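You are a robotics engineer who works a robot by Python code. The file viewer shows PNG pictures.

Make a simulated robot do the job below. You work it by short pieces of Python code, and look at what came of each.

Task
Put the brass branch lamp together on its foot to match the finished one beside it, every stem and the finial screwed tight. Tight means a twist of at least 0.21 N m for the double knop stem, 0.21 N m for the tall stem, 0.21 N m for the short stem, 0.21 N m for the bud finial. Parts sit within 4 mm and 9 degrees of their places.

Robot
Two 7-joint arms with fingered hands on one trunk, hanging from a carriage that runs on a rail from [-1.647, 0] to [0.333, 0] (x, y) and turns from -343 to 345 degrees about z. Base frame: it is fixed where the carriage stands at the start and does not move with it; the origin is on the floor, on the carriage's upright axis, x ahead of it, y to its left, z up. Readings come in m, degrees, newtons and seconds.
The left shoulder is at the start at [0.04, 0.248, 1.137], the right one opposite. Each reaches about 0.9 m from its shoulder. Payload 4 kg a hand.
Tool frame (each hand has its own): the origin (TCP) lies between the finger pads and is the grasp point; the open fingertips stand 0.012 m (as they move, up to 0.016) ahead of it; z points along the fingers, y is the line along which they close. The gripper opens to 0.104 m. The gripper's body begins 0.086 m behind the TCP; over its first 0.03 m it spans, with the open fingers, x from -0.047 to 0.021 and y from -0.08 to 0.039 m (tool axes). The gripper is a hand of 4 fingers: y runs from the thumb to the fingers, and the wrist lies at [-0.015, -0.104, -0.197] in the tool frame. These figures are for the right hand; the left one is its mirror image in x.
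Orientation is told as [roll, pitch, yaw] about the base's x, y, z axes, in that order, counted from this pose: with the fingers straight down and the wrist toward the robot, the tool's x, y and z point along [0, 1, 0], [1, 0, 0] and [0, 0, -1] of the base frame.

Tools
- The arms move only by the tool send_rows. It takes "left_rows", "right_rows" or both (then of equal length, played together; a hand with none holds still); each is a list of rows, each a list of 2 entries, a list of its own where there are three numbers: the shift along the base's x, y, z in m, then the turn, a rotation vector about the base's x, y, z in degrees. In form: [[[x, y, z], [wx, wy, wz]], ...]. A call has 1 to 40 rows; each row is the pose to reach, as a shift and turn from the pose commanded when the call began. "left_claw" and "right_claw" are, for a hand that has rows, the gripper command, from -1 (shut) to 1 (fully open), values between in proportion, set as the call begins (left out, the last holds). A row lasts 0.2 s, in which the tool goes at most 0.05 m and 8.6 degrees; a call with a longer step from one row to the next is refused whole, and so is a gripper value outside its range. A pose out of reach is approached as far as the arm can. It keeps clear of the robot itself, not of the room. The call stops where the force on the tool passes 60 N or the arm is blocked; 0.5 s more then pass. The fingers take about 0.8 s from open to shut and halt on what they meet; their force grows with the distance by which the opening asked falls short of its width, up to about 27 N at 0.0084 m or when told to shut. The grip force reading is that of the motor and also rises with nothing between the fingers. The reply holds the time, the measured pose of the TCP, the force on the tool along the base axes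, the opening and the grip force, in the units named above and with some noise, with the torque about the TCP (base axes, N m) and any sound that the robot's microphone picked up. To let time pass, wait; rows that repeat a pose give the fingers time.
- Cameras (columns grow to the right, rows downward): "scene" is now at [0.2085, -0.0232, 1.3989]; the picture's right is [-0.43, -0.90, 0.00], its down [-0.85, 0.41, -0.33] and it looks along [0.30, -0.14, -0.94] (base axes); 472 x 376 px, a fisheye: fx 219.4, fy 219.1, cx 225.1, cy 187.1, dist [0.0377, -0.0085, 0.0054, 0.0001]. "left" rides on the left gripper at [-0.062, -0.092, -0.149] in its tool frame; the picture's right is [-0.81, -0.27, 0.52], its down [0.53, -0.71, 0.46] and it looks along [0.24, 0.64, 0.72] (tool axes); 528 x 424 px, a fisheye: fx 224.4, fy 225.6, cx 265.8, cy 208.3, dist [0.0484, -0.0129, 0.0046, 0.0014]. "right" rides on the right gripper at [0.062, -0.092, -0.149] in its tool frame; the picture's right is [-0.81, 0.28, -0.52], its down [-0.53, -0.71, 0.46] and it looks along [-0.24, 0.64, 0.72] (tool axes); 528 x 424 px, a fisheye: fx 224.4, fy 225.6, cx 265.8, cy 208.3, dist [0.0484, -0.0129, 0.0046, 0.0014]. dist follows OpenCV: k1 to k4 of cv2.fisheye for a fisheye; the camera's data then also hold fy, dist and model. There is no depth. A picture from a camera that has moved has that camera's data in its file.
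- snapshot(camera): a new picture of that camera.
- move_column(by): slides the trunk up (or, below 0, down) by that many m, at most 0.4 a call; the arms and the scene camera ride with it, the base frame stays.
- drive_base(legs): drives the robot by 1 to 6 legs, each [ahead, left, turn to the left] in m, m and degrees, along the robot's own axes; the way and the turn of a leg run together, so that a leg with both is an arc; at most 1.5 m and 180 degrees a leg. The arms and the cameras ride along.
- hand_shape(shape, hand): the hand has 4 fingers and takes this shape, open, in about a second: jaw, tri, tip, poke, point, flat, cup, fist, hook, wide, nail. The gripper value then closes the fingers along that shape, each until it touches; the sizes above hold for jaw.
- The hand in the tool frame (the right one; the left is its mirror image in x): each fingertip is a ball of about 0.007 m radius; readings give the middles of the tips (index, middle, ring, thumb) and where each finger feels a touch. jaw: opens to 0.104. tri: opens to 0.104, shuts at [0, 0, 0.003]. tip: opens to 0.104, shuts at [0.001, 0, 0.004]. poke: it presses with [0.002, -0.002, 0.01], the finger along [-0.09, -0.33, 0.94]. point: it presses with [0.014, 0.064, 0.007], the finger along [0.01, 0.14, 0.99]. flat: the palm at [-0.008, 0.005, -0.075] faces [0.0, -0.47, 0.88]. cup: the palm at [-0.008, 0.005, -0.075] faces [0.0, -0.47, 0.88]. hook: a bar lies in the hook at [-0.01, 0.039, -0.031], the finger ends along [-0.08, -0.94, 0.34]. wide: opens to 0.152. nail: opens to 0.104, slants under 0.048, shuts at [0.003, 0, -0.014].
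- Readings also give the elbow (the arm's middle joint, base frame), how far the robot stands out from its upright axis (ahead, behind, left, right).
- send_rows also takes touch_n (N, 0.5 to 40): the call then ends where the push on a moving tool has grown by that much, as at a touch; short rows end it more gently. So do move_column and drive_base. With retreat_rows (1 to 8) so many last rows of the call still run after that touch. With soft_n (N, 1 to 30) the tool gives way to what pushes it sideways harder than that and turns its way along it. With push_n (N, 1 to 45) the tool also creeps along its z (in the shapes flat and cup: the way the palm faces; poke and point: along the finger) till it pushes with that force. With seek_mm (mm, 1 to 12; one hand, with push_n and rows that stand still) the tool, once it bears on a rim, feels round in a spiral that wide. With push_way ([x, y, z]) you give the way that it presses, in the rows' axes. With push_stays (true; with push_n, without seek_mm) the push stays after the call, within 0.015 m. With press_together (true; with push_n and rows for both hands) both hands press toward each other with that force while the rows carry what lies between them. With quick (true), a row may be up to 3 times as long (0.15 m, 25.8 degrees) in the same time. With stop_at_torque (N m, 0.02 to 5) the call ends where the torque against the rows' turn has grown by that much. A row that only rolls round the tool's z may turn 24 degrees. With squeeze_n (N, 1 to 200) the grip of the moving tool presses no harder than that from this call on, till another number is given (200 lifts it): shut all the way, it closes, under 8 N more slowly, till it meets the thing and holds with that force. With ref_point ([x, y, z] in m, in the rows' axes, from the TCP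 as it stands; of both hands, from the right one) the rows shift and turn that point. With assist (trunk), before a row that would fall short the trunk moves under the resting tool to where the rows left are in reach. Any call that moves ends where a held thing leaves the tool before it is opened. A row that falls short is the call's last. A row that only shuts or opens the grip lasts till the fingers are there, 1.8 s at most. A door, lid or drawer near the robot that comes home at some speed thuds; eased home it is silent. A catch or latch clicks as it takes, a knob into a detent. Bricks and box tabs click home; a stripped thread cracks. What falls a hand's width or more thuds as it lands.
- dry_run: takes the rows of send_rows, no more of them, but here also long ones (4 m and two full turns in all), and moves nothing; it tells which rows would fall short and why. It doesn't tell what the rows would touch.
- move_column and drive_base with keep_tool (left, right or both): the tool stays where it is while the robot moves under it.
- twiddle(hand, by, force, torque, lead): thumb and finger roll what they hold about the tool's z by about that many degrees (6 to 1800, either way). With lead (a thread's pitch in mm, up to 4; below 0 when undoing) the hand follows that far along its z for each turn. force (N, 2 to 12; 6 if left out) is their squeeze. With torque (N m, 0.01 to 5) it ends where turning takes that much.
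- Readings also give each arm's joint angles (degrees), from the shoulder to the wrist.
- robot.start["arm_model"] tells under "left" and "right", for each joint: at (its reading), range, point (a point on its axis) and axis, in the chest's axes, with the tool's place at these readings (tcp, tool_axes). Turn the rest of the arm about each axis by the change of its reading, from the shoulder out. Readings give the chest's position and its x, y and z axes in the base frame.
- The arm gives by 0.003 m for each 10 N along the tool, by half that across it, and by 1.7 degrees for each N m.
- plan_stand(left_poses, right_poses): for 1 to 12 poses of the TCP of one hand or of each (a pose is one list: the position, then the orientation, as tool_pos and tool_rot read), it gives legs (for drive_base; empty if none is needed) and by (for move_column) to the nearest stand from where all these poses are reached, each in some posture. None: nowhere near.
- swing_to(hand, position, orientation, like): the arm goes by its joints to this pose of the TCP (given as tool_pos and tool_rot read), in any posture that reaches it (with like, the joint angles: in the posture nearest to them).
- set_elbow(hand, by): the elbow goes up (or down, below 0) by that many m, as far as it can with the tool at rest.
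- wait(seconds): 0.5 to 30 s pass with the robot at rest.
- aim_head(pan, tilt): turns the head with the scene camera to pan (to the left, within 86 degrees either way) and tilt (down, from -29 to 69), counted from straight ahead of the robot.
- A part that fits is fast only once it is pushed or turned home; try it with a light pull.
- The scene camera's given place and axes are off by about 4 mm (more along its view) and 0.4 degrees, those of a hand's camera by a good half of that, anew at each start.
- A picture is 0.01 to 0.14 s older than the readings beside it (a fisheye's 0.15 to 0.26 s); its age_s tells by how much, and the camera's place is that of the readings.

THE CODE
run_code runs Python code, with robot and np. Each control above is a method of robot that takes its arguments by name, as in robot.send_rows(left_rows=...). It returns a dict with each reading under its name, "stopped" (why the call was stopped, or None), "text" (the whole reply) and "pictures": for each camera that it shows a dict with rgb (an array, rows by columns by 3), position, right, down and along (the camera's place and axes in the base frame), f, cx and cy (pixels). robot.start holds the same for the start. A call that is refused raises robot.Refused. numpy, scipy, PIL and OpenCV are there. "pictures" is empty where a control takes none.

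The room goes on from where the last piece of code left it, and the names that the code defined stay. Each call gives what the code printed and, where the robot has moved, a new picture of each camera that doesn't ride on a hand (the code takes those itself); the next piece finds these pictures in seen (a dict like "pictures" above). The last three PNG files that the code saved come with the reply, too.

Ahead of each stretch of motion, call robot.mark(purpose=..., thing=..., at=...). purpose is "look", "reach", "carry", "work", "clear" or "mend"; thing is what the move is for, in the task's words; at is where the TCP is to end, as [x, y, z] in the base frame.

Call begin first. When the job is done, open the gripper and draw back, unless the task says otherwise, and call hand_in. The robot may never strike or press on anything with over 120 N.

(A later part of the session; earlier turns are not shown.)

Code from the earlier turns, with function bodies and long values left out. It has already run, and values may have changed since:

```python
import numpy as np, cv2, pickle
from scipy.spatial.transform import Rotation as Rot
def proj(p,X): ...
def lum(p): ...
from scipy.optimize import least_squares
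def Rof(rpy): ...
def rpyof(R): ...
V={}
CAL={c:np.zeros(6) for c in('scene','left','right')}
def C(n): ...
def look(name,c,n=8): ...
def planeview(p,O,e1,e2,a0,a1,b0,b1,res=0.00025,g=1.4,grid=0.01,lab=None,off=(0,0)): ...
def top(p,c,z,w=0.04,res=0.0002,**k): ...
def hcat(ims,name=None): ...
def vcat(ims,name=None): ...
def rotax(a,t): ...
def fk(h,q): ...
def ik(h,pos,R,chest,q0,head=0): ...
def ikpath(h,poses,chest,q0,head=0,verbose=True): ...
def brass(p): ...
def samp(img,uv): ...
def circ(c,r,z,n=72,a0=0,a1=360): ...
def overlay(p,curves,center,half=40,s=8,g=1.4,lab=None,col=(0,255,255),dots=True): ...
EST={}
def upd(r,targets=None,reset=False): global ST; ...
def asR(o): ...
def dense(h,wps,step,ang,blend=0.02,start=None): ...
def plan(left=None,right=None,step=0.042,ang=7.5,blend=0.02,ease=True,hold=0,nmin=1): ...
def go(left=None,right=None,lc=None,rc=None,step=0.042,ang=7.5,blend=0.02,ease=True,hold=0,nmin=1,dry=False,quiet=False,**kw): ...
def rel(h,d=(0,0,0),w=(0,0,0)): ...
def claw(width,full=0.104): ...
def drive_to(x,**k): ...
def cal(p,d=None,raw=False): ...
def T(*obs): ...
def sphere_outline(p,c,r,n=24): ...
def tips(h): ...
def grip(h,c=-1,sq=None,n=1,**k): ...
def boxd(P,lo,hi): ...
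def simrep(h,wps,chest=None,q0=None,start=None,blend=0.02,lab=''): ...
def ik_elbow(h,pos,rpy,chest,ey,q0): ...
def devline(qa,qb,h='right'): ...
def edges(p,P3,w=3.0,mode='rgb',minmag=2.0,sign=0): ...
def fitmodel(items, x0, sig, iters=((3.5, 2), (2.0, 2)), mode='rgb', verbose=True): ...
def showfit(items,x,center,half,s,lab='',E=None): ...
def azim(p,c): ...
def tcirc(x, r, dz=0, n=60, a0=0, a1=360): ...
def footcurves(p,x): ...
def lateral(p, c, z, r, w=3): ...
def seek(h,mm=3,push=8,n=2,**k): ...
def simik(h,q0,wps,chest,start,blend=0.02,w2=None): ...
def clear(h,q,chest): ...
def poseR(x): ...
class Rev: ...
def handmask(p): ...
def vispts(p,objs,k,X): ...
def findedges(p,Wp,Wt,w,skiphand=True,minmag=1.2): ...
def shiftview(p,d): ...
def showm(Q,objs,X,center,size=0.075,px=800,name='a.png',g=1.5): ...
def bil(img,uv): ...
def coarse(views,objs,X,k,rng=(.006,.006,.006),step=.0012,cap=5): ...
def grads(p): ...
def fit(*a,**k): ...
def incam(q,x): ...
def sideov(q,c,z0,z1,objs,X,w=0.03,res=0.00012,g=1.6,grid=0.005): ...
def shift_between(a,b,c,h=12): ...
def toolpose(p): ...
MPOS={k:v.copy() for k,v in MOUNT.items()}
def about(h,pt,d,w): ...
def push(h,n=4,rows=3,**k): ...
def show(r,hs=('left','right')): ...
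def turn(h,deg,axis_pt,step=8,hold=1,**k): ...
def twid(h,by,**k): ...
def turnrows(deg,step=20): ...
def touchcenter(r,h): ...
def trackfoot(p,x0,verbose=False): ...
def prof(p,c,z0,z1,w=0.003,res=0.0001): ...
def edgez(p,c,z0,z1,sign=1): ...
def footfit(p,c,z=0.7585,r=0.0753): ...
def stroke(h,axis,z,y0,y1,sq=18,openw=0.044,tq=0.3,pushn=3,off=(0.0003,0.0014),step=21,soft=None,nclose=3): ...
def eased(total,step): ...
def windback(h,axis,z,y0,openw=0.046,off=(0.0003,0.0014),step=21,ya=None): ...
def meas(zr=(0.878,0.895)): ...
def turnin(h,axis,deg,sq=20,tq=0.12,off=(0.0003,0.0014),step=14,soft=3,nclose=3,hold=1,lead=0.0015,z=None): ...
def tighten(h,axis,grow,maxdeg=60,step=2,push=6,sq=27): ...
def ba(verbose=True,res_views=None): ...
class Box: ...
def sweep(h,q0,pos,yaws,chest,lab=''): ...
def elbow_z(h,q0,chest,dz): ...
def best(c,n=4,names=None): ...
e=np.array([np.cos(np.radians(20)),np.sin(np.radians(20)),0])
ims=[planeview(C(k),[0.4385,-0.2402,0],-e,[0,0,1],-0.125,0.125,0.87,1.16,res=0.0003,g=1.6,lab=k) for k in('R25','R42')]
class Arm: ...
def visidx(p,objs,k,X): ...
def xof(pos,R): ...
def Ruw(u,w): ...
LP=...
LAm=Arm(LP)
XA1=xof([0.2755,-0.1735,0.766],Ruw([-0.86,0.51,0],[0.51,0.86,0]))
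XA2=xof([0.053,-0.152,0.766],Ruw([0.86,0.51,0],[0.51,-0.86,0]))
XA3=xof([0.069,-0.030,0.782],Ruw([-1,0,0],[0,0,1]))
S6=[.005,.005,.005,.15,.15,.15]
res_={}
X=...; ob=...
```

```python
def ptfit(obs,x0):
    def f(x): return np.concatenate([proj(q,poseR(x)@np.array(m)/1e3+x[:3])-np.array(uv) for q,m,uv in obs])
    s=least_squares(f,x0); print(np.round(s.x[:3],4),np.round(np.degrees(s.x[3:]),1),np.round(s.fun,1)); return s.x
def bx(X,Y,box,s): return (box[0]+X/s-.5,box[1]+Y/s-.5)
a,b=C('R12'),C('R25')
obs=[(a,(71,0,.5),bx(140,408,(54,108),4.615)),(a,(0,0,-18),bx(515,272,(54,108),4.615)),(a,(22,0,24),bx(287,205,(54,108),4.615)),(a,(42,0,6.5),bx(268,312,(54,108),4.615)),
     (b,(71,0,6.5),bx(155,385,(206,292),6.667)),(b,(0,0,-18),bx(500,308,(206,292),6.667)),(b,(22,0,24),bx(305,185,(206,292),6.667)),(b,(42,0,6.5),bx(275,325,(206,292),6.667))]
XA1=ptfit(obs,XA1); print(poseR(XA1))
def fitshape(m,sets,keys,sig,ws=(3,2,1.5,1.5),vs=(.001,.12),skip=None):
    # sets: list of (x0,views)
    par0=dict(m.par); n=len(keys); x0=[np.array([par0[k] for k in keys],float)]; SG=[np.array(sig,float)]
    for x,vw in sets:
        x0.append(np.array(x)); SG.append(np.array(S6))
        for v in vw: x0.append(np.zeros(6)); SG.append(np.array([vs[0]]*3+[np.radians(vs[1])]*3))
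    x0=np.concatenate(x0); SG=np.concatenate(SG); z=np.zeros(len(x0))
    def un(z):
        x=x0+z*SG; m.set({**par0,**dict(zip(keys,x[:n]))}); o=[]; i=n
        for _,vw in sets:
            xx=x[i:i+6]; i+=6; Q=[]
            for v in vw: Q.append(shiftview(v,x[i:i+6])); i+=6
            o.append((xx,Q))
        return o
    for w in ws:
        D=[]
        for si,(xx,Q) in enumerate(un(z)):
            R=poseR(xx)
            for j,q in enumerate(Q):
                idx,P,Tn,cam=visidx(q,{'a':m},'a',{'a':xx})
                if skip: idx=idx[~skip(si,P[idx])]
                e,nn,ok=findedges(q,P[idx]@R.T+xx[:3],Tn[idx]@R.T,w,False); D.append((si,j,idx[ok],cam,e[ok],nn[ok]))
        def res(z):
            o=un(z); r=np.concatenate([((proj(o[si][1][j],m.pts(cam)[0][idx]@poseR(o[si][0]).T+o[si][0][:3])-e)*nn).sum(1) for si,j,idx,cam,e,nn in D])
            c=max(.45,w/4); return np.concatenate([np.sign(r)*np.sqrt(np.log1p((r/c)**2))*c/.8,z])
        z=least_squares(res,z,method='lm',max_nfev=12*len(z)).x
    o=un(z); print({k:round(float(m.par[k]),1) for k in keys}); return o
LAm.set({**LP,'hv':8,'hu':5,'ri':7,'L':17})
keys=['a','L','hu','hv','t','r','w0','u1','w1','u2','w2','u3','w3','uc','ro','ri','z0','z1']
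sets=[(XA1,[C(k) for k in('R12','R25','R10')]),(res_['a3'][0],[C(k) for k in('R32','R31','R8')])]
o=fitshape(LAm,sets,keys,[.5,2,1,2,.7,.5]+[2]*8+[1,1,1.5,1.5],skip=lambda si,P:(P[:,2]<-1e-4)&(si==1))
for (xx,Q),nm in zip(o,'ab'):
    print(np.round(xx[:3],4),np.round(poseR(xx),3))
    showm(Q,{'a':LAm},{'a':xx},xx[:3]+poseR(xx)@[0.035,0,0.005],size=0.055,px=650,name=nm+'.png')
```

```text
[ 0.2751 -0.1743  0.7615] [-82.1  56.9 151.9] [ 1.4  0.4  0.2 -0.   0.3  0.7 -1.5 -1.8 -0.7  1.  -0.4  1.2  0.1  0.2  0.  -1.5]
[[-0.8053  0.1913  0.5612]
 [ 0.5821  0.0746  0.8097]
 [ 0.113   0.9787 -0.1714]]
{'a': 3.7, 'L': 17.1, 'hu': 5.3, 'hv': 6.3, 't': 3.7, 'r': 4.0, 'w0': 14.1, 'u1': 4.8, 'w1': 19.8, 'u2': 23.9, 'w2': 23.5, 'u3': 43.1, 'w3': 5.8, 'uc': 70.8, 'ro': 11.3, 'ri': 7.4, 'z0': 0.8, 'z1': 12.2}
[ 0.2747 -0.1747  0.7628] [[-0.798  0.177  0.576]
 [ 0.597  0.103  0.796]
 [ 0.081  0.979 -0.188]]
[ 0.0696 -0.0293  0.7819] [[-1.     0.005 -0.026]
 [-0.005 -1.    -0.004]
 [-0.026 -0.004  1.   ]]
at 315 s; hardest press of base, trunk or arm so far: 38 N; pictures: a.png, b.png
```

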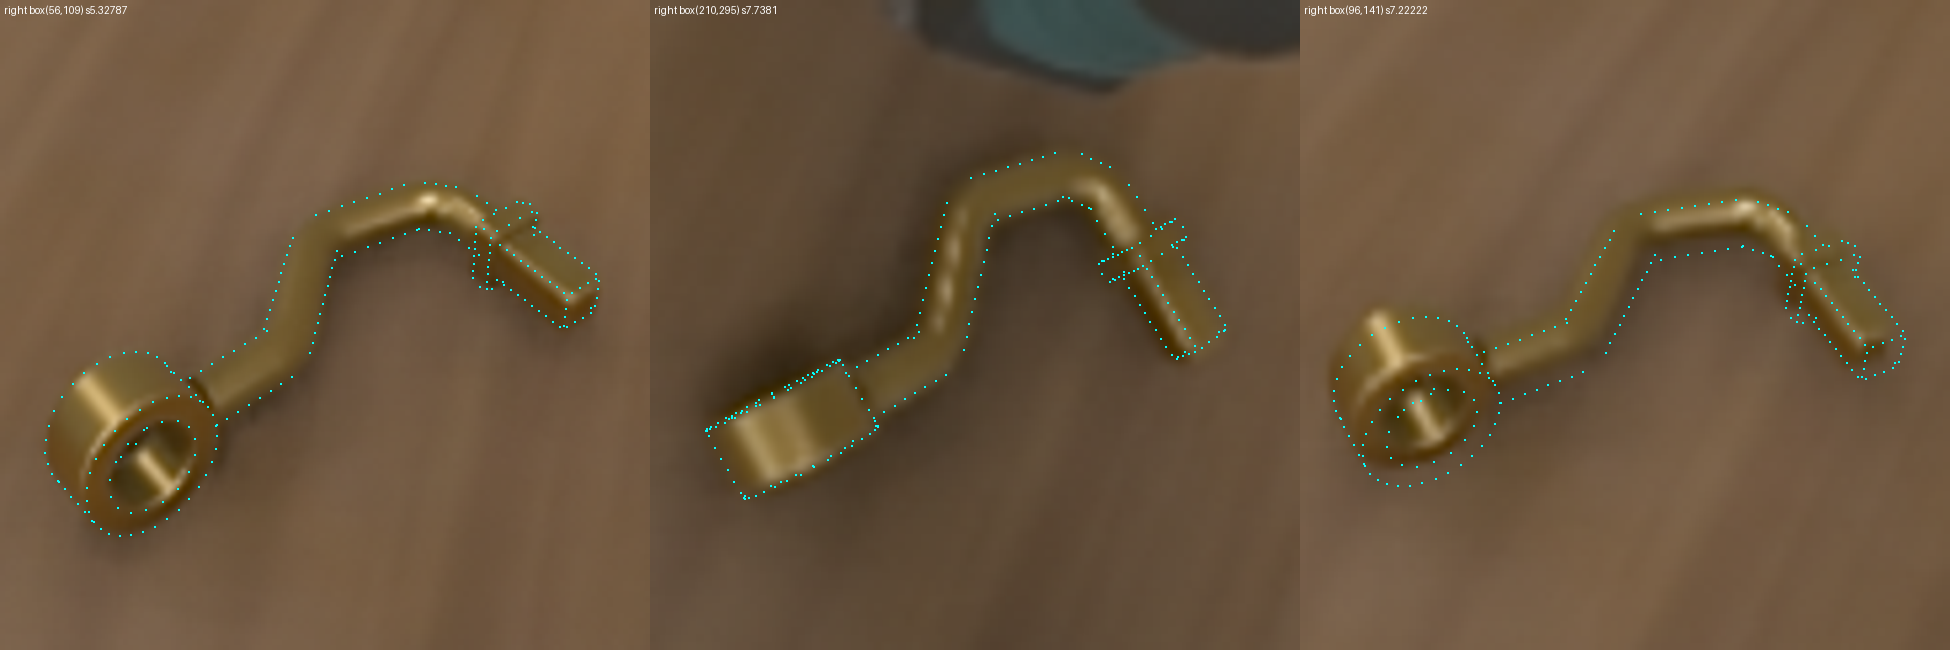

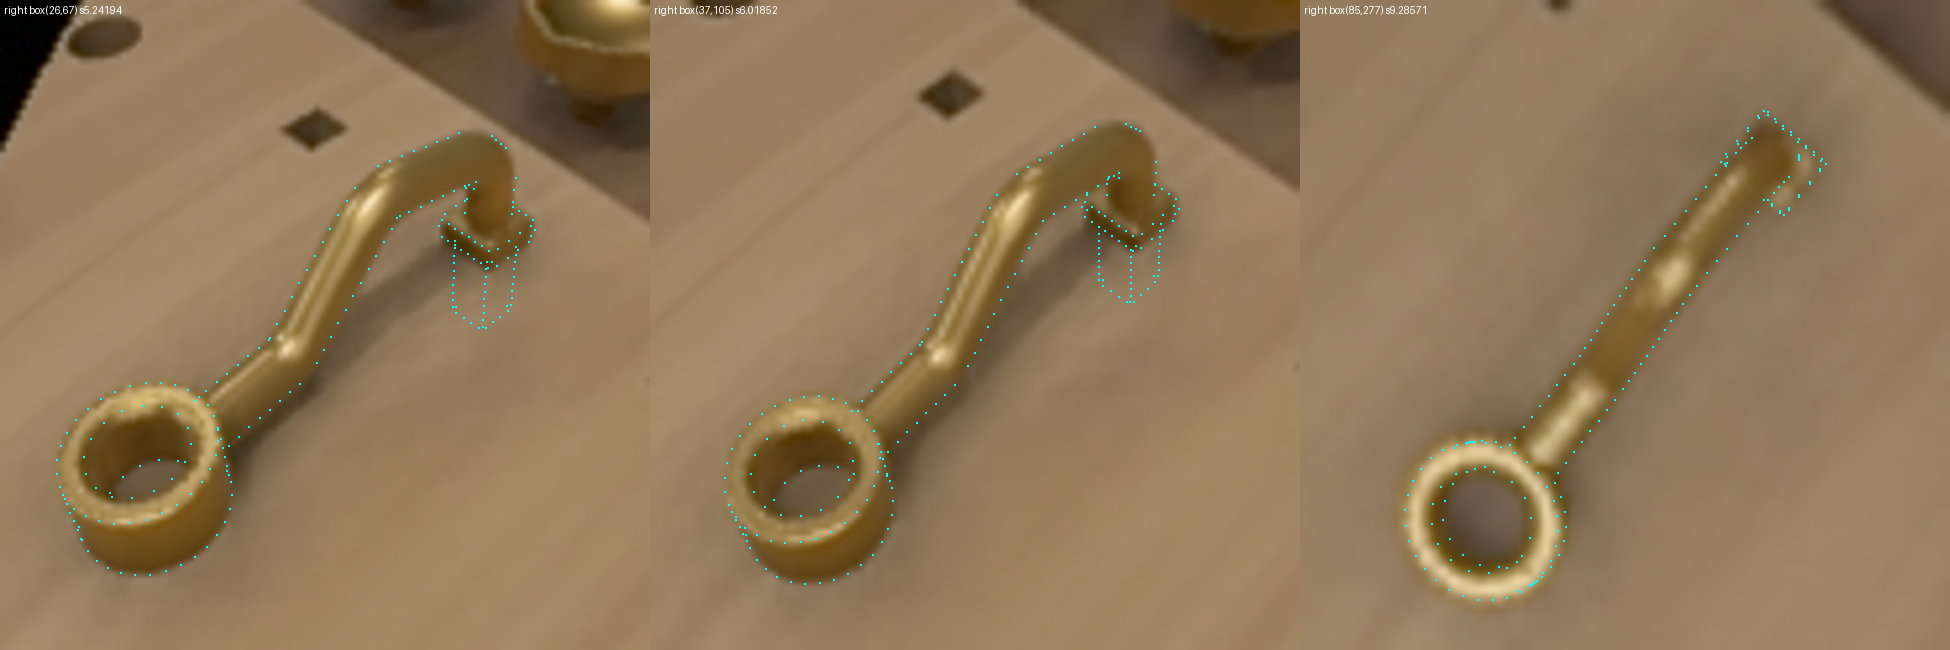

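```python
LAm.set({**LAm.par,'a':3.85,'hu':5.6,'hv':6.0,'t':3.3,'ri':7.0})
XA1=o[0][0]; XA3=o[1][0]
print(best([0.17,0.13,0.775],40))
vw=[C(k) for k in('L36','L17','R23','L27')]
hcat([overlay(q,[],np.array([0.17,0.13,0.775]),45,5,g=1.5,lab=k) for q,k in zip(vw,('L36','L17','R23','L27'))],'a.png')
```

```text
[(np.float64(0.26), 'R14', 64, 19, 301, -41, 64), (np.float64(0.268), 'L27', 64, 512, 297, -7, 64), (np.float64(0.288), 'L17', 57, 475, 314, 9, 72), (np.float64(0.294), 'R23', 62, 13, 243, -82, 58), (np.float64(0.294), 'R24', 62, 12, 243, -82, 58), (np.float64(0.294), 'R25', 62, 12, 241, -82, 57), (np.float64(0.294), 'R26', 62, 12, 241, -82, 57), (np.float64(0.294), 'R27', 62, 11, 244, -82, 58), (np.float64(0.294), 'R28', 62, 11, 243, -82, 58), (np.float64(0.294), 'R30', 62, 12, 244, -82, 58), (np.float64(0.294), 'tmp', 62, 12, 243, -82, 58), (np.float64(0.295), 'R17', 62, 12, 242, -82, 58), (np.float64(0.295), 'R18', 62, 12, 242, -82, 58), (np.float64(0.295), 'R19', 62, 12, 242, -82, 58), (np.float64(0.295), 'R20', 62, 12, 242, -82, 58), (np.float64(0.295), 'R21', 62, 12, 242, -82, 58), (np.float64(0.295), 'R22', 62, 12, 242, -82, 58), (np.float64(0.301), 'L33', 45, 445, 208, 62, 61), (np.float64(0.301), 'L34', 45, 445, 208, 62, 61), (np.float64(0.302), 'L35', 45, 446, 208, 61, 61), (np.float64(0.302), 'R35', 62, 41, 329, -38, 68), (np.float64(0.32), 'L10', 35, 405, 223, 90, 66), (np.float64(0.32), 'L11', 35, 404, 222, 90, 66), (np.float64(0.32), 'L12', 35, 405, 222, 90, 66), (np.float64(0.32), 'L13', 35, 405, 222, 90, 66), (np.float64(0.32), 'L14', 35, 404, 222, 90, 66), (np.float64(0.32), 'L15', 35, 404, 222, 90, 66), (np.float64(0.32), 'L16', 35, 405, 222, 90, 66), (np.float64(0.32), 'L9', 35, 405, 222, 90, 66), (np.float64(0.34), 'L30', 50, 383, 375, -73, 78),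 (np.float64(0.342), 'R33', 60, 49, 328, -34, 71), (np.float64(0.342), 'R34', 60, 49, 328, -34, 71), (np.float64(0.364), 'L26', 45, 194, 373, -48, 42), (np.float64(0.381), 'R32', 60, 93, 30, -130, 23), (np.float64(0.397), 'L38', 46, 451, 215, 6, 62), (np.float64(0.398), 'R31', 57, 91, 54, -130, 28), (np.float64(0.401), 'L25', 42, 211, 369, -46, 46), (np.float64(0.424), 'R8', 39, 109, 184, -126, 57), (np.float64(0.428), 'L8', 7, 240, 220, 155, 43), (np.float64(0.43), 'R1', 42, 104, 252, -126, 72)]
at 315 s; hardest press of base, trunk or arm so far: 38 N; pictures: a.png
```

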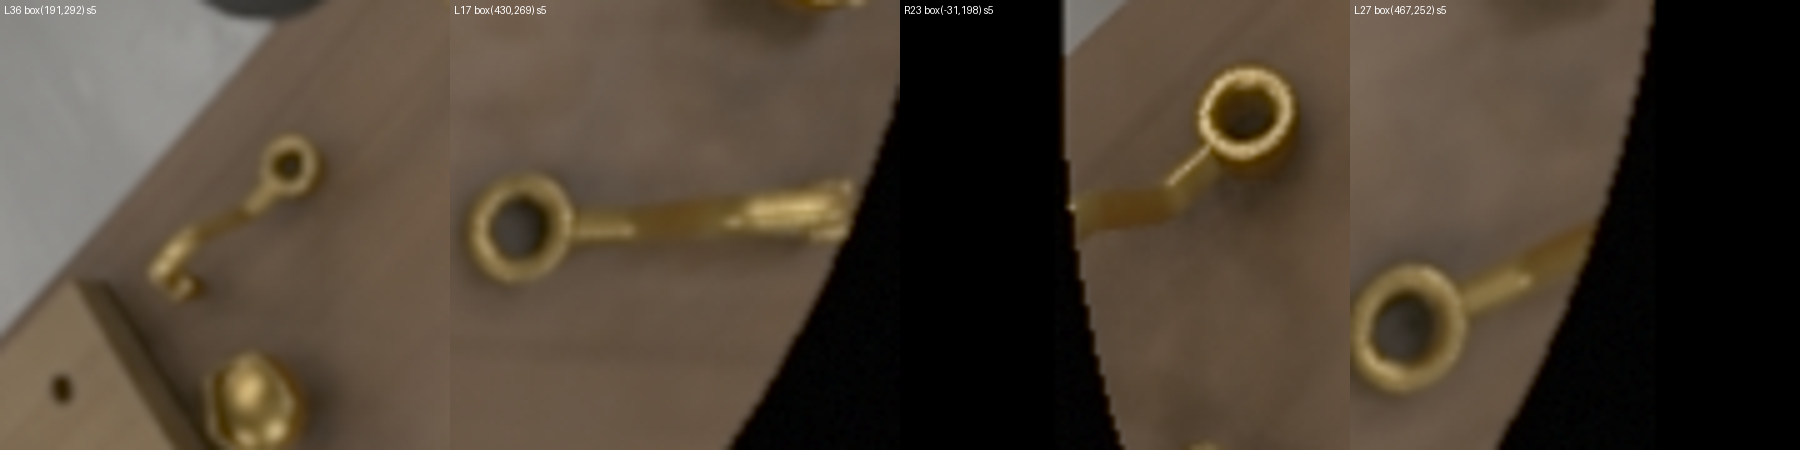

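```python
rt=T((C('L36'),bx(289,164,(191,292),5)),(C('L17'),bx(71,228,(430,269),5)),(C('R23'),bx(347,112,(-31,198),5))); print(rt)
rt=np.array(rt[0] if isinstance(rt,tuple) else rt)
pit=np.radians(13)
def standing(rt,phi,pit,m):
    u=np.array([np.cos(phi)*np.cos(pit),np.sin(phi)*np.cos(pit),-np.sin(pit)]); R=Ruw(u,np.cross(u,[-np.sin(phi),np.cos(phi),0])); return xof(rt-R@np.array([m.par['uc'],0,m.par['z1']])/1e3,R)
names=('L36','L17','L34','L13','R35')
vw=[C(k) for k in names]; ob={'a':LAm}
cands=[]
for ph in np.radians(np.arange(-20,21,2)):
    x=standing(rt,ph,pit,LAm); sc=0
    for p in vw:
        grads(p); P,Tn=vispts(p,ob,'a',{'a':x}); R=poseR(x); Wp=P@R.T+x[:3]; t=proj(p,Wp+Tn@R.T*.0005)-proj(p,Wp); t/=np.linalg.norm(t,axis=1)[:,None]+1e-9
        G=bil(p['G'],proj(p,Wp)); sc+=np.clip(np.linalg.norm(G[...,:3]*t[:,1,None]-G[...,3:]*t[:,0,None],axis=-1),0,5).sum()
    cands.append((sc,ph))
ph=max(cands)[1]; print(np.degrees(ph))
X,Q=fit(vw,ob,{'a':standing(rt,ph,pit,LAm)},{'a':[.003,.003,.003,.05,.05,.1]},ws=(2.5,2,1.5)); XA4=X['a']; print(poseR(XA4), XA4[:3]+poseR(XA4)@[.0708,0,.0065])
showm(Q,ob,X,XA4[:3]+poseR(XA4)@[0.035,0,0.005],size=0.06,px=400,name='a.png')
vw=[C(k) for k in('R32','R31')]
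u=np.array([0.86,0.51,0.07]); w=np.array([0.51,-0.86,-0.19])
X=coarse(vw,ob,{'a':xof([0.052,-0.150,0.7625],Ruw(u,w))},'a',rng=(.006,.006,0),step=.001)
X,Q=fit(vw,ob,X,{'a':[.004,.004,.001,.08,.08,.1]},ws=(3,2,1.5)); XA2=X['a']; print(poseR(XA2))
showm(Q,ob,X,XA2[:3]+poseR(XA2)@[0.035,0,0.005],size=0.06,px=650,name='b.png')
```

```text
Traceback (most recent call last):
  File "code101", line 1, in <module>
    rt=T((C('L36'),bx(289,164,(191,292),5)),(C('L17'),bx(71,228,(430,269),5)),(C('R23'),bx(347,112,(-31,198),5))); print(rt)
  File "code13", line 3, in T
    X,e=tri([(C(v),*uv) for v,uv in obs]); print(X,[tuple(x.tolist()) for x in e]); return X
              ~^^^
  File "code7", line 18, in C
    def C(n): return cal(V[n])
                         ~^^^
TypeError: unhashable type: 'dict'
at 315 s; hardest press of base, trunk or arm so far: 38 N; pictures: none, as the robot has not moved
```

```python
rt=T(('L36',bx(289,164,(191,292),5)),('L17',bx(71,228,(430,269),5)),('R23',bx(347,112,(-31,198),5)))
pit=np.radians(13)
def standing(rt,phi,pit,m):
    u=np.array([np.cos(phi)*np.cos(pit),np.sin(phi)*np.cos(pit),-np.sin(pit)]); R=Ruw(u,np.cross(u,[-np.sin(phi),np.cos(phi),0])); return xof(rt-R@np.array([m.par['uc'],0,m.par['z1']])/1e3,R)
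def score(vw,ob,k,X):
    sc=0; x=X[k]
    for p in vw:
        grads(p); P,Tn=vispts(p,ob,k,X); R=poseR(x); Wp=P@R.T+x[:3]; t=proj(p,Wp+Tn@R.T*.0005)-proj(p,Wp); t/=np.linalg.norm(t,axis=1)[:,None]+1e-9
        G=bil(p['G'],proj(p,Wp)); sc+=np.clip(np.linalg.norm(G[...,:3]*t[:,1,None]-G[...,3:]*t[:,0,None],axis=-1),0,5).sum()
    return sc
names=('L36','L17','L34','L13','R35')
vw=[C(k) for k in names]; ob={'a':LAm}
ph=max((score(vw,ob,'a',{'a':standing(rt,ph,pit,LAm)}),ph) for ph in np.radians(np.arange(-20,21,2)))[1]; print(np.degrees(ph))
X,Q=fit(vw,ob,{'a':standing(rt,ph,pit,LAm)},{'a':[.003,.003,.003,.05,.05,.1]},ws=(2.5,2,1.5)); XA4=X['a']; print(poseR(XA4), XA4[:3]+poseR(XA4)@[.0708,0,.0065])
showm(Q,ob,X,XA4[:3]+poseR(XA4)@[0.035,0,0.005],size=0.06,px=400,name='a.png')
vw=[C(k) for k in('R32','R31')]
u=np.array([0.86,0.51,0.07]); w=np.array([0.51,-0.86,-0.19])
X=coarse(vw,ob,{'a':xof([0.052,-0.150,0.7625],Ruw(u,w))},'a',rng=(.006,.006,0),step=.001)
X,Q=fit(vw,ob,X,{'a':[.004,.004,.001,.08,.08,.1]},ws=(3,2,1.5)); XA2=X['a']; print(poseR(XA2))
showm(Q,ob,X,XA2[:3]+poseR(XA2)@[0.035,0,0.005],size=0.06,px=650,name='b.png')
```

```text
[0.2071 0.1303 0.7726] [(0.1, 0.4), (-1.2, -0.1), (-1.1, -0.0)]
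2.0
  a [0.1351 0.1271 0.7746] tilt [-1.2 13.4  3. ] sd [0.6 0.6 0.8] [0.5 0.4 0.2]
  pts [(0, 'a', 212, 0.35), (1, 'a', 167, 0.32), (2, 'a', 180, 0.34), (3, 'a', 200, 0.39), (4, 'a', 112, 0.2)]
[[ 0.9712 -0.0532  0.2324]
 [ 0.0497  0.9986  0.0206]
 [-0.2331 -0.0084  0.9724]] [0.2054 0.1308 0.7644]
  a [ 0.0522 -0.149   0.7614] tilt [85.2 50.4 34.9] sd [0.9 0.8 0.8] [0.6 0.5 0.6]
  pts [(0, 'a', 174, 0.45), (1, 'a', 183, 0.5)]
[[ 0.8641  0.0145  0.5031]
 [ 0.4977 -0.1727 -0.85  ]
 [ 0.0745  0.9849 -0.1564]]
at 315 s; hardest press of base, trunk or arm so far: 38 N; pictures: a.png, b.png
```

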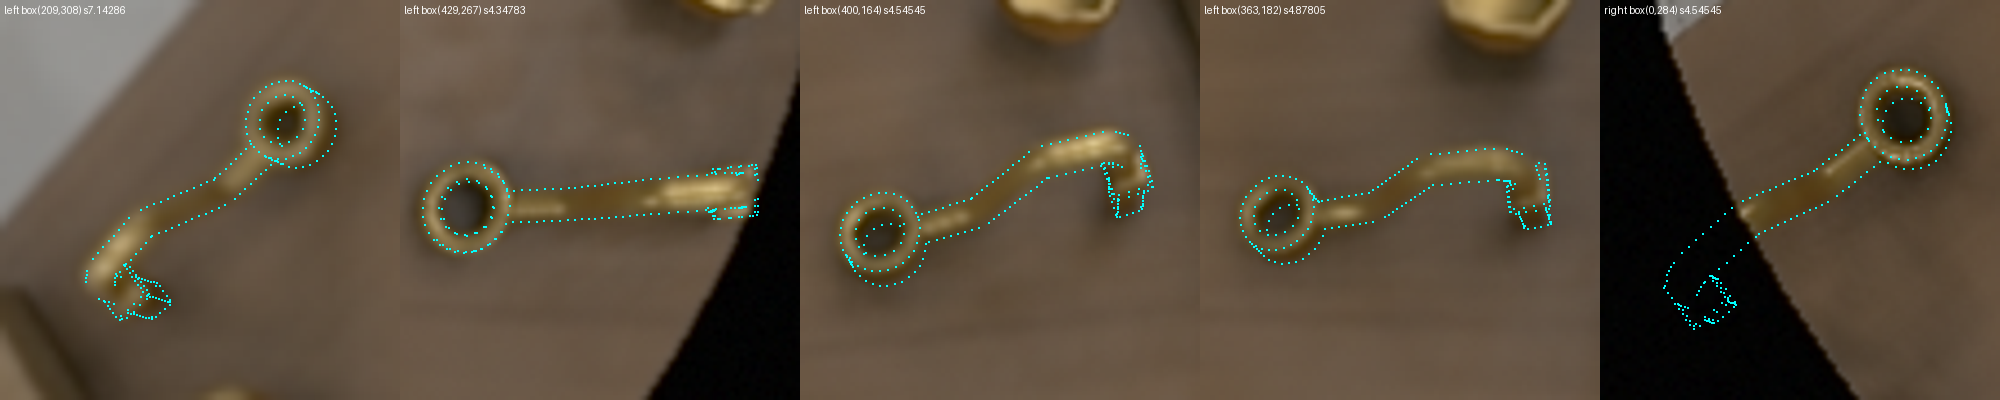

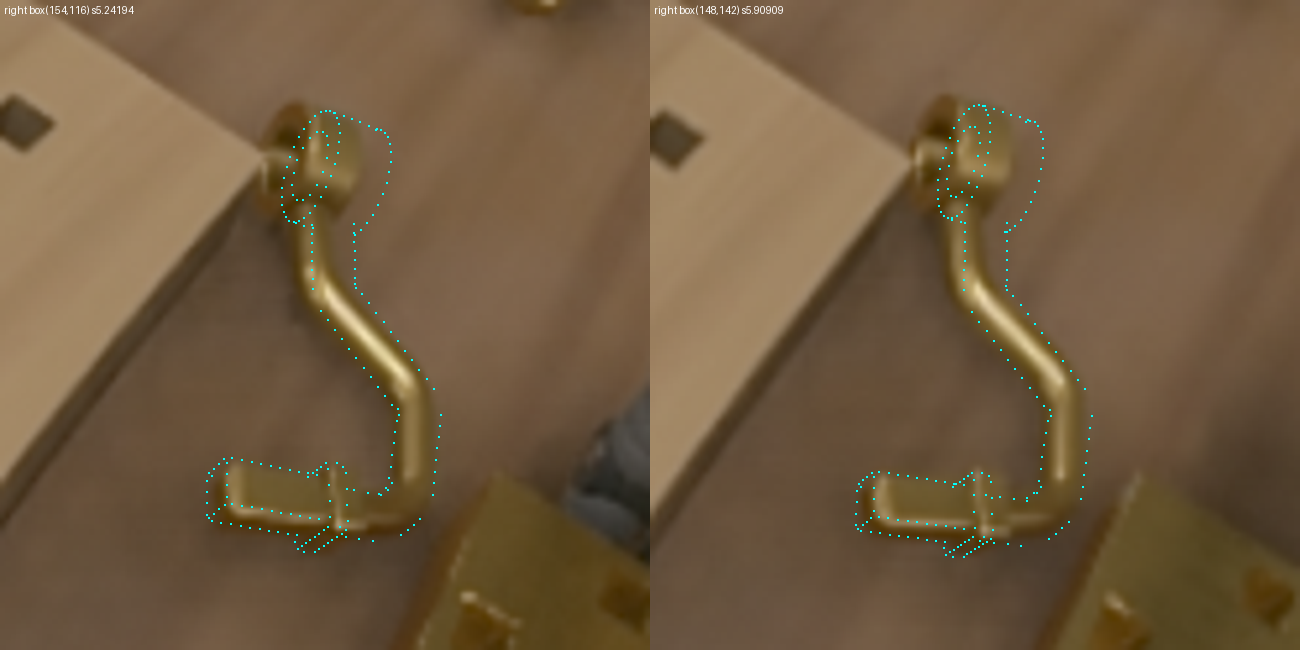

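```python
def g1(h,x,uw=(19,21),tilt=8,s=None):
    R=poseR(x); u,v,w=R.T; t=np.radians(tilt); s=(1 if h=='right' else -1) if s is None else s
    z=-w*np.cos(t)-u*np.sin(t); y=s*v; Rt=np.stack([np.cross(y,z),y,z],1)
    return x[:3]+(u*uw[0]+w*uw[1])/1e3-0.0035*z,Rt
XA3=xof([0.0696,-0.0293,0.7819],Ruw([-1,-0.005,0],[0,0,1]))
gl=g1('left',XA4); gr=g1('right',XA3); print(gl[0],rpyof(gl[1]),gr[0],rpyof(gr[1]))
pl=EST['left'][0]
WL=[(pl+[0,0,0.05],[0,0,-31]),([0.34,0.10,1.035],[0,0,-42]),(gl[0]-gl[1][:,2]*0.12,gl[1]),(gl[0]-gl[1][:,2]*0.04,gl[1])]
WR=[([0.24,-0.07,0.885],[0,0,-25]),(gr[0]+[0.02,0,0.075],Rof([0,0,-80])),(gr[0]-gr[1][:,2]*0.04,gr[1])]
ql=simrep('left',WL); qr=simrep('right',WR)
go(left=WL,right=WR,dry=True)
HUBX=np.array([0.3712,0.0397,0.8855,0,0,np.radians(17.8)])
def slot(k,hub=None,rad=0.021,top=0.0205):
    hub=HUBX if hub is None else hub; ph=hub[5]+k*np.pi/2
    return np.array([hub[0]+rad*np.cos(ph),hub[1]+rad*np.sin(ph),hub[2]+top,0,0,ph])
a=g1('left',slot(0)); b=g1('right',slot(2)); print(a[0],rpyof(a[1]),b[0],rpyof(b[1]))
simrep('left',[(gl[0]+[0,0,.15],gl[1]),(a[0]+[0,0.08,.04],a[1]),a],q0=ql); simrep('right',[(gr[0]+[0,0,.06],gr[1]),([0.2,-0.01,0.87],b[1]),b],q0=qr)
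```

```text
[0.1597 0.1286 0.7939] [-21.4813  -0.4822 -86.953 ] [ 0.0501 -0.0294  0.8064] [  8.       0.     -89.7135]
 left clr wall/table/lamp [0.501 0.125 0.241] end elbow [0.049 0.414 1.236] q [ 51.  36. -99.  71. 122. -48. -72.] margin j3 37
 right clr wall/table/lamp [0.066 0.118 0.129] end elbow [-0.246 -0.167  1.11 ] q [ -19.  -11.  -43.   90.  -53. -103.  133.] margin j6 7
13 rows: every row is in reach
left fingertips at the last pose, as now bent (base frame): [[0.165, 0.112, 0.829], [0.182, 0.113, 0.822], [0.222, 0.136, 0.88], [0.171, 0.148, 0.825]]
right fingertips at the last pose, as now bent (base frame): [[0.054, -0.074, 0.843], [0.037, -0.074, 0.841], [0.012, -0.024, 0.897], [0.045, 0.013, 0.843]]
[0.4097 0.0521 0.9305] [ -8.    0.  -72.2] [0.3327 0.0273 0.9305] [  8.    0.  -72.2]
 left clr wall/table/lamp [0.557 0.125 0.254] end elbow [0.124 0.288 1.275] q [ 64.  12. -93.  38. 121. -49. -64.] margin j2 35
 right clr wall/table/lamp [0.168 0.118 0.243] end elbow [-0.014 -0.103  1.167] q [ 26. -23. -31.  54. -42. -94. 112.] margin j2 -0
at 315 s; hardest press of base, trunk or arm so far: 38 N; pictures: scene
```

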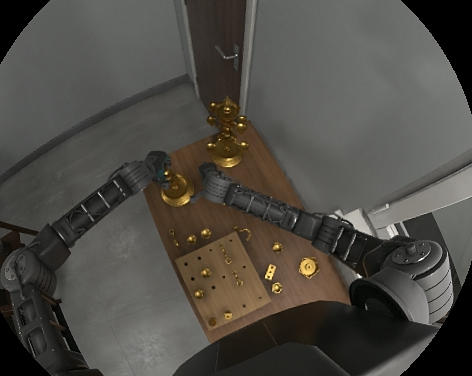

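```python
robot.mark(purpose='clear',thing='tall stem',at=[0.37,0.04,1.022])
grip('left',claw(0.046))
pl=EST['left'][0]
WL=[(pl+[0,0,0.052],[0,0,-31]),([0.34,0.10,1.035],[0,0,-42]),(gl[0]-gl[1][:,2]*0.12,gl[1]),(gl[0]-gl[1][:,2]*0.04,gl[1])]
robot.mark(purpose='reach',thing='long arms',at=[float(v) for v in gl[0]])
r=go(left=WL,right=WR,rc=claw(0.032),hold=2)
R43=look('R43','right'); L43=look('L43','left')
ob={'a':LAm}
hcat([showm([L43],ob,{'a':XA4},XA4[:3]+poseR(XA4)@[0.035,0,0.005],size=0.07,px=800,name=None),showm([R43],ob,{'a':XA3},XA3[:3]+poseR(XA3)@[0.035,0,0.005],size=0.07,px=800,name=None)],'a.png')
```

```text
t 318.1 stopped: None chest [-0.2067, 0.0014, 1.4163]
  left [0.3703, 0.0403, 0.9722] [0.4, 0.1, -31.7] F [-0.8, 0.0, -0.1] T [-0.02, 0.01, 0.04] w 0.0472 g 0.0 tri q [71.5, 29.1, -103.6, 86.4, 43.5, -38.6, 50.5] elb [0.1169, 0.3777, 1.3132]
  > left_mean force: [-0.06, -0.11, 0.07]
  > left joints allow a turn about the tool's z of: [20.0, -130.0]
  tips [[-0.0089, 0.0292, 0.0026], [0.0086, 0.0309, 0.0039], [0.0248, -0.0069, -0.055], [0.0001, -0.0323, 0.0033]]
t 321.2 stopped: None chest [-0.2067, 0.0014, 1.4162]
  left [0.1726, 0.1287, 0.8269] [-21.4, -0.4, -87.5] F [0.3, 0.4, 0.9] T [0.01, 0.0, 0.01] w 0.0472 g 0.2 tri q [50.6, 35.9, -98.3, 70.5, 121.8, -48.1, -72.2] elb [0.0506, 0.4144, 1.2311]
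  right [0.0449, -0.0306, 0.8447] [7.7, -0.1, -89.6] F [0.3, 0.2, 0.9] T [-0.02, -0.02, -0.01] w 0.0306 g 0.0 tri q [-7.5, -1.6, -55.3, 89.1, -35.2, -112.1, 142.5] elb [-0.194, -0.2173, 1.0939]
  > left_mean force: [-0.19, 0.34, 0.29]
  > right_mean force: [-0.18, -0.03, 0.17]
  > left joints allow a turn about the tool's z of: [70.0, -30.0]
  > right joints allow a turn about the tool's z of: [20.0, -210.0]
at 321 s; hardest press of base, trunk or arm so far: 38 N; pictures: scene, a.png
```

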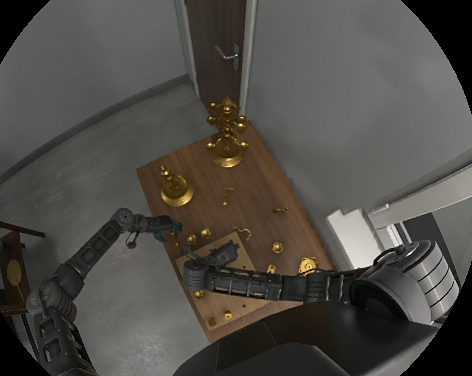

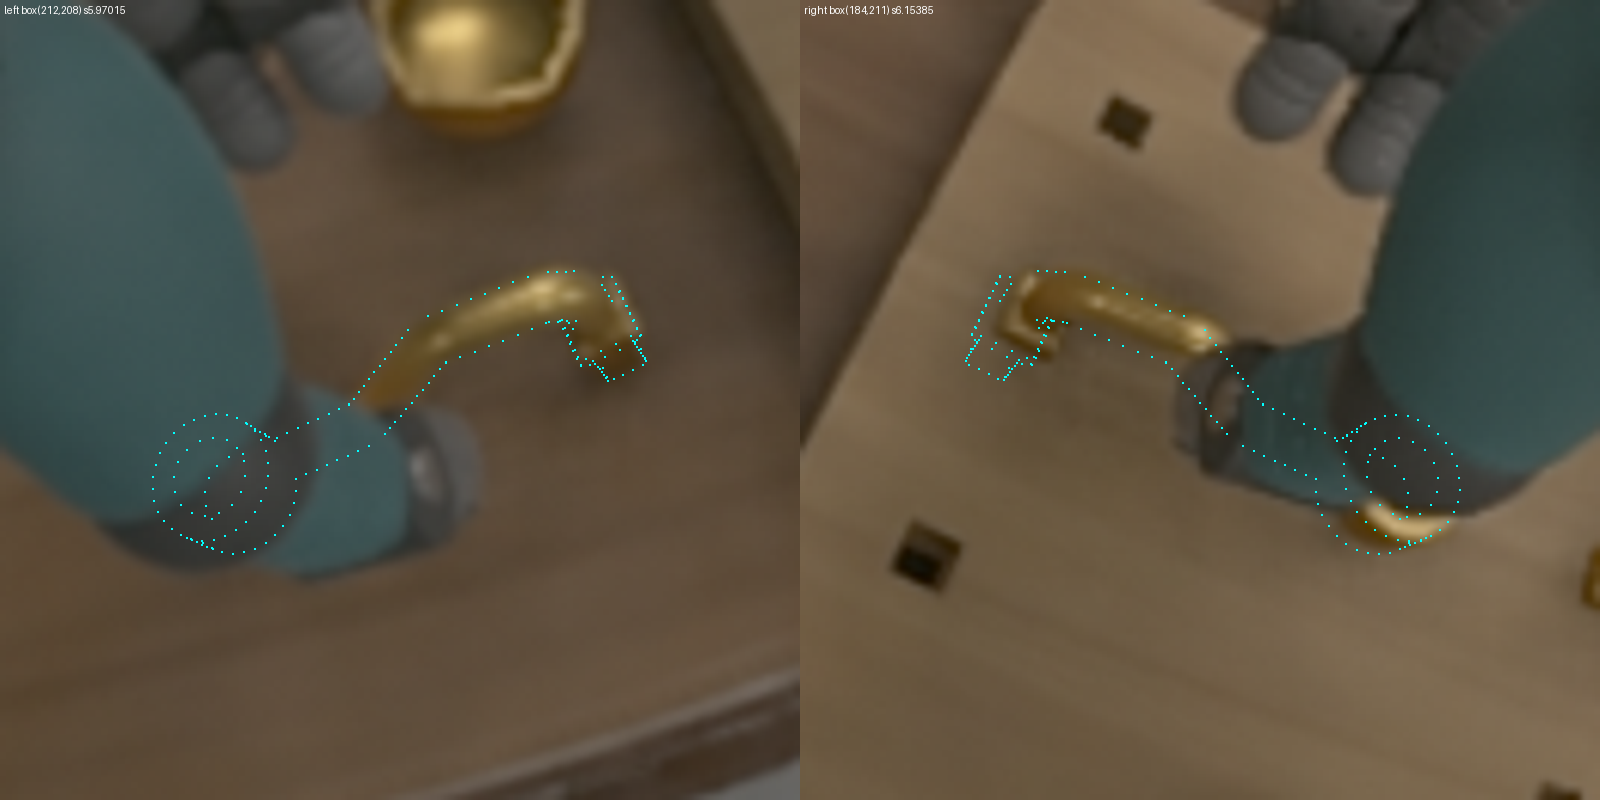

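```python
print(toolpose(R43)[0],EST['right'][0],toolpose(L43)[0],EST['left'][0])
def fit1(q,m,x0,sig,rng=(.003,.003,0),ws=(2.5,2,1.5),**k):
    X=coarse([q],{'a':m},{'a':x0},'a',rng=rng,step=.0005) if rng else {'a':x0}
    X,Q=fit([q],{'a':m},X,{'a':sig},ws=ws,vs=(1e-6,1e-4),**k); return X['a']
xl=fit1(L43,LAm,XA4,[.002,.002,.0005,.01,.01,.02],skiphand=True); xr=fit1(R43,LAm,XA3,[.002,.002,.0005,.005,.005,.02],skiphand=True)
hcat([showm([L43],ob,{'a':xl},xl[:3]+poseR(xl)@[0.035,0,0.005],size=0.07,px=800,name=None),showm([R43],ob,{'a':xr},xr[:3]+poseR(xr)@[0.035,0,0.005],size=0.07,px=800,name=None)],'a.png')
```

```text
[ 0.0443 -0.0289  0.8476] [ 0.0447 -0.0298  0.8455] [0.1731 0.129  0.8246] [0.1726 0.1287 0.8269]
  a [0.1347 0.1272 0.7746] tilt [-1.2 13.1  2.5] sd [0.2 0.3 0.5] [0.5 0.5 0.7]
  pts [(0, 'a', 104, 0.4)]
  a [ 0.0671 -0.0311  0.782 ] tilt [  -0.    -0.  -180.2] sd [0.2 0.3 0.5] [0.3 0.3 0.3]
  pts [(0, 'a', 105, 0.44)]
at 321 s; hardest press of base, trunk or arm so far: 38 N; pictures: a.png
```

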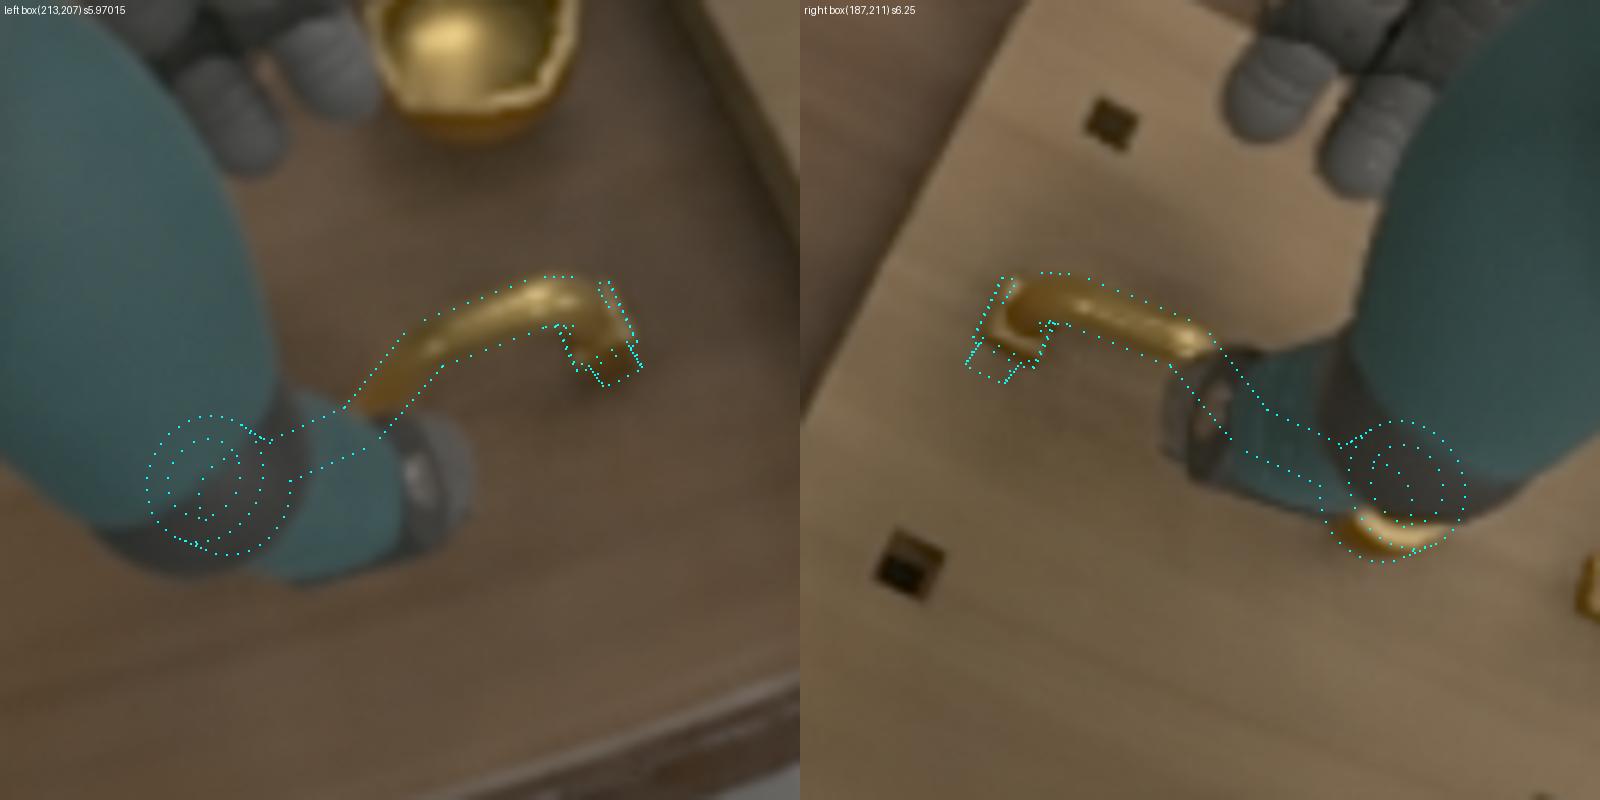

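```python
print(CAL)
for k in('R43','L43'): print(toolpose(V[k])[0],rpyof(toolpose(V[k])[1]),toolpose(C(k))[0])
print(EST['right'][0],rpyof(EST['right'][1]),EST['left'][0],rpyof(EST['left'][1]))
print(MPOS)
```

```text
{'scene': array([-0.0002, -0.    ,  0.0068, -0.005 , -0.0069, -0.001 ]), 'left': array([ 0.0002,  0.0005,  0.0013, -0.0024,  0.0001, -0.0031]), 'right': array([ 0.0006, -0.0002, -0.0045,  0.0026, -0.0024, -0.0035])}
[ 0.0436 -0.0311  0.8438] [  7.6775  -0.2165 -89.5241] [ 0.0443 -0.0289  0.8476]
[0.1731 0.129  0.8262] [-21.544   -0.3089 -87.5709] [0.1731 0.129  0.8246]
[ 0.0447 -0.0298  0.8455] [  7.895   -0.0351 -89.6738] [0.1726 0.1287 0.8269] [-21.4  -0.4 -87.5]
{'right': array([ 0.062, -0.092, -0.149]), 'left': array([-0.062, -0.092, -0.149])}
at 321 s; hardest press of base, trunk or arm so far: 38 N; pictures: none, as the robot has not moved
```

```python
def corr(h,name,tg,z=False):
    p,R=toolpose(V[name]); d=EST[h][0]-p
    if not z: d[2]=0
    return (tg[0]+d,tg[1])
tl=corr('left','L43',g1('left',xl)); tr=corr('right','R43',g1('right',xr)); print(tl[0],tr[0])
r=go(left=[tl],right=[tr],lc=claw(0.028),step=0.012,hold=1,touch_n=6)
r=robot.send_rows(left_rows=[[[0,0,0],[0,0,0]]],right_rows=[[[0,0,0],[0,0,0]]],left_claw=-1,right_claw=-1,squeeze_n=7); upd(r); show(r)
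print(r['left_fingertips'],r['right_fingertips'])
R44=look('R44','right'); L44=look('L44','left')
hcat([showm([L44],ob,{'a':xl},xl[:3]+poseR(xl)@[0.025,0,0.005],size=0.06,px=800,name=None),showm([R44],ob,{'a':xr},xr[:3]+poseR(xr)@[0.025,0,0.005],size=0.06,px=800,name=None)],'a.png')
```

```text
[0.1587 0.1281 0.794 ] [ 0.0487 -0.0298  0.8064]
t 323.5 stopped: None chest [-0.2087, 0.001, 1.4165]
  left [0.1595, 0.1274, 0.796] [-21.1, -0.7, -87.5] F [-0.9, -0.1, 0.7] T [0.0, 0.02, -0.01] w 0.0265 g 0.1 tri q [47.0, 33.3, -98.2, 65.8, 123.1, -46.4, -76.8] elb [0.0422, 0.398, 1.2189]
  right [0.0499, -0.03, 0.8071] [7.8, 0.3, -90.1] F [-0.3, -0.2, 0.6] T [0.04, 0.0, -0.01] w 0.0306 g 0.1 tri q [-4.2, -1.4, -57.0, 81.2, -30.2, -107.4, 148.1] elb [-0.1771, -0.2153, 1.0913]
  > left joints allow a turn about the tool's z of: [50.0, -30.0]
  > right joints allow a turn about the tool's z of: [20.0, -200.0]
t 325.6 stopped: None chest [-0.2088, 0.0009, 1.4165]
  left [0.1594, 0.1273, 0.7959] [-21.1, -0.7, -87.5] F [-0.1, -0.6, -0.3] T [0.0, 0.02, -0.01] w 0.0026 g 6.5 tri q [47.0, 33.3, -98.2, 65.7, 123.2, -46.5, -76.8] elb [0.0422, 0.398, 1.2189]
  right [0.0481, -0.0313, 0.8068] [7.8, 0.3, -90.2] F [0.2, -1.5, -1.7] T [0.0, 0.0, 0.0] w 0.0001 g 7.2 tri q [-4.2, -1.3, -56.9, 81.2, -30.2, -107.3, 148.1] elb [-0.1771, -0.2153, 1.0913]
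  > left_mean force: [-0.03, 0.17, -0.03]
  > right_mean force: [-0.08, -0.56, 0.19]
  > right_touch: [[0.0098, 0.0036, 0.0037], [-0.0101, 0.0038, 0.0029], -, [0.0013, -0.0054, 0.0012]]
  > left joints allow a turn about the tool's z of: [50.0, -30.0]
  > right joints allow a turn about the tool's z of: [20.0, -200.0]
[[-0.0081, 0.0051, 0.0033], [0.0095, 0.0046, 0.0016], [0.0252, -0.0062, -0.0638], [0.0005, -0.0042, 0.0017]] [[0.0105, 0.0076, 0.0049], [-0.009, 0.009, 0.0037], [-0.0246, -0.0068, -0.0615], [0.0003, -0.0103, 0.0028]]
at 326 s; hardest press of base, trunk or arm so far: 38 N; pictures: scene, a.png
```

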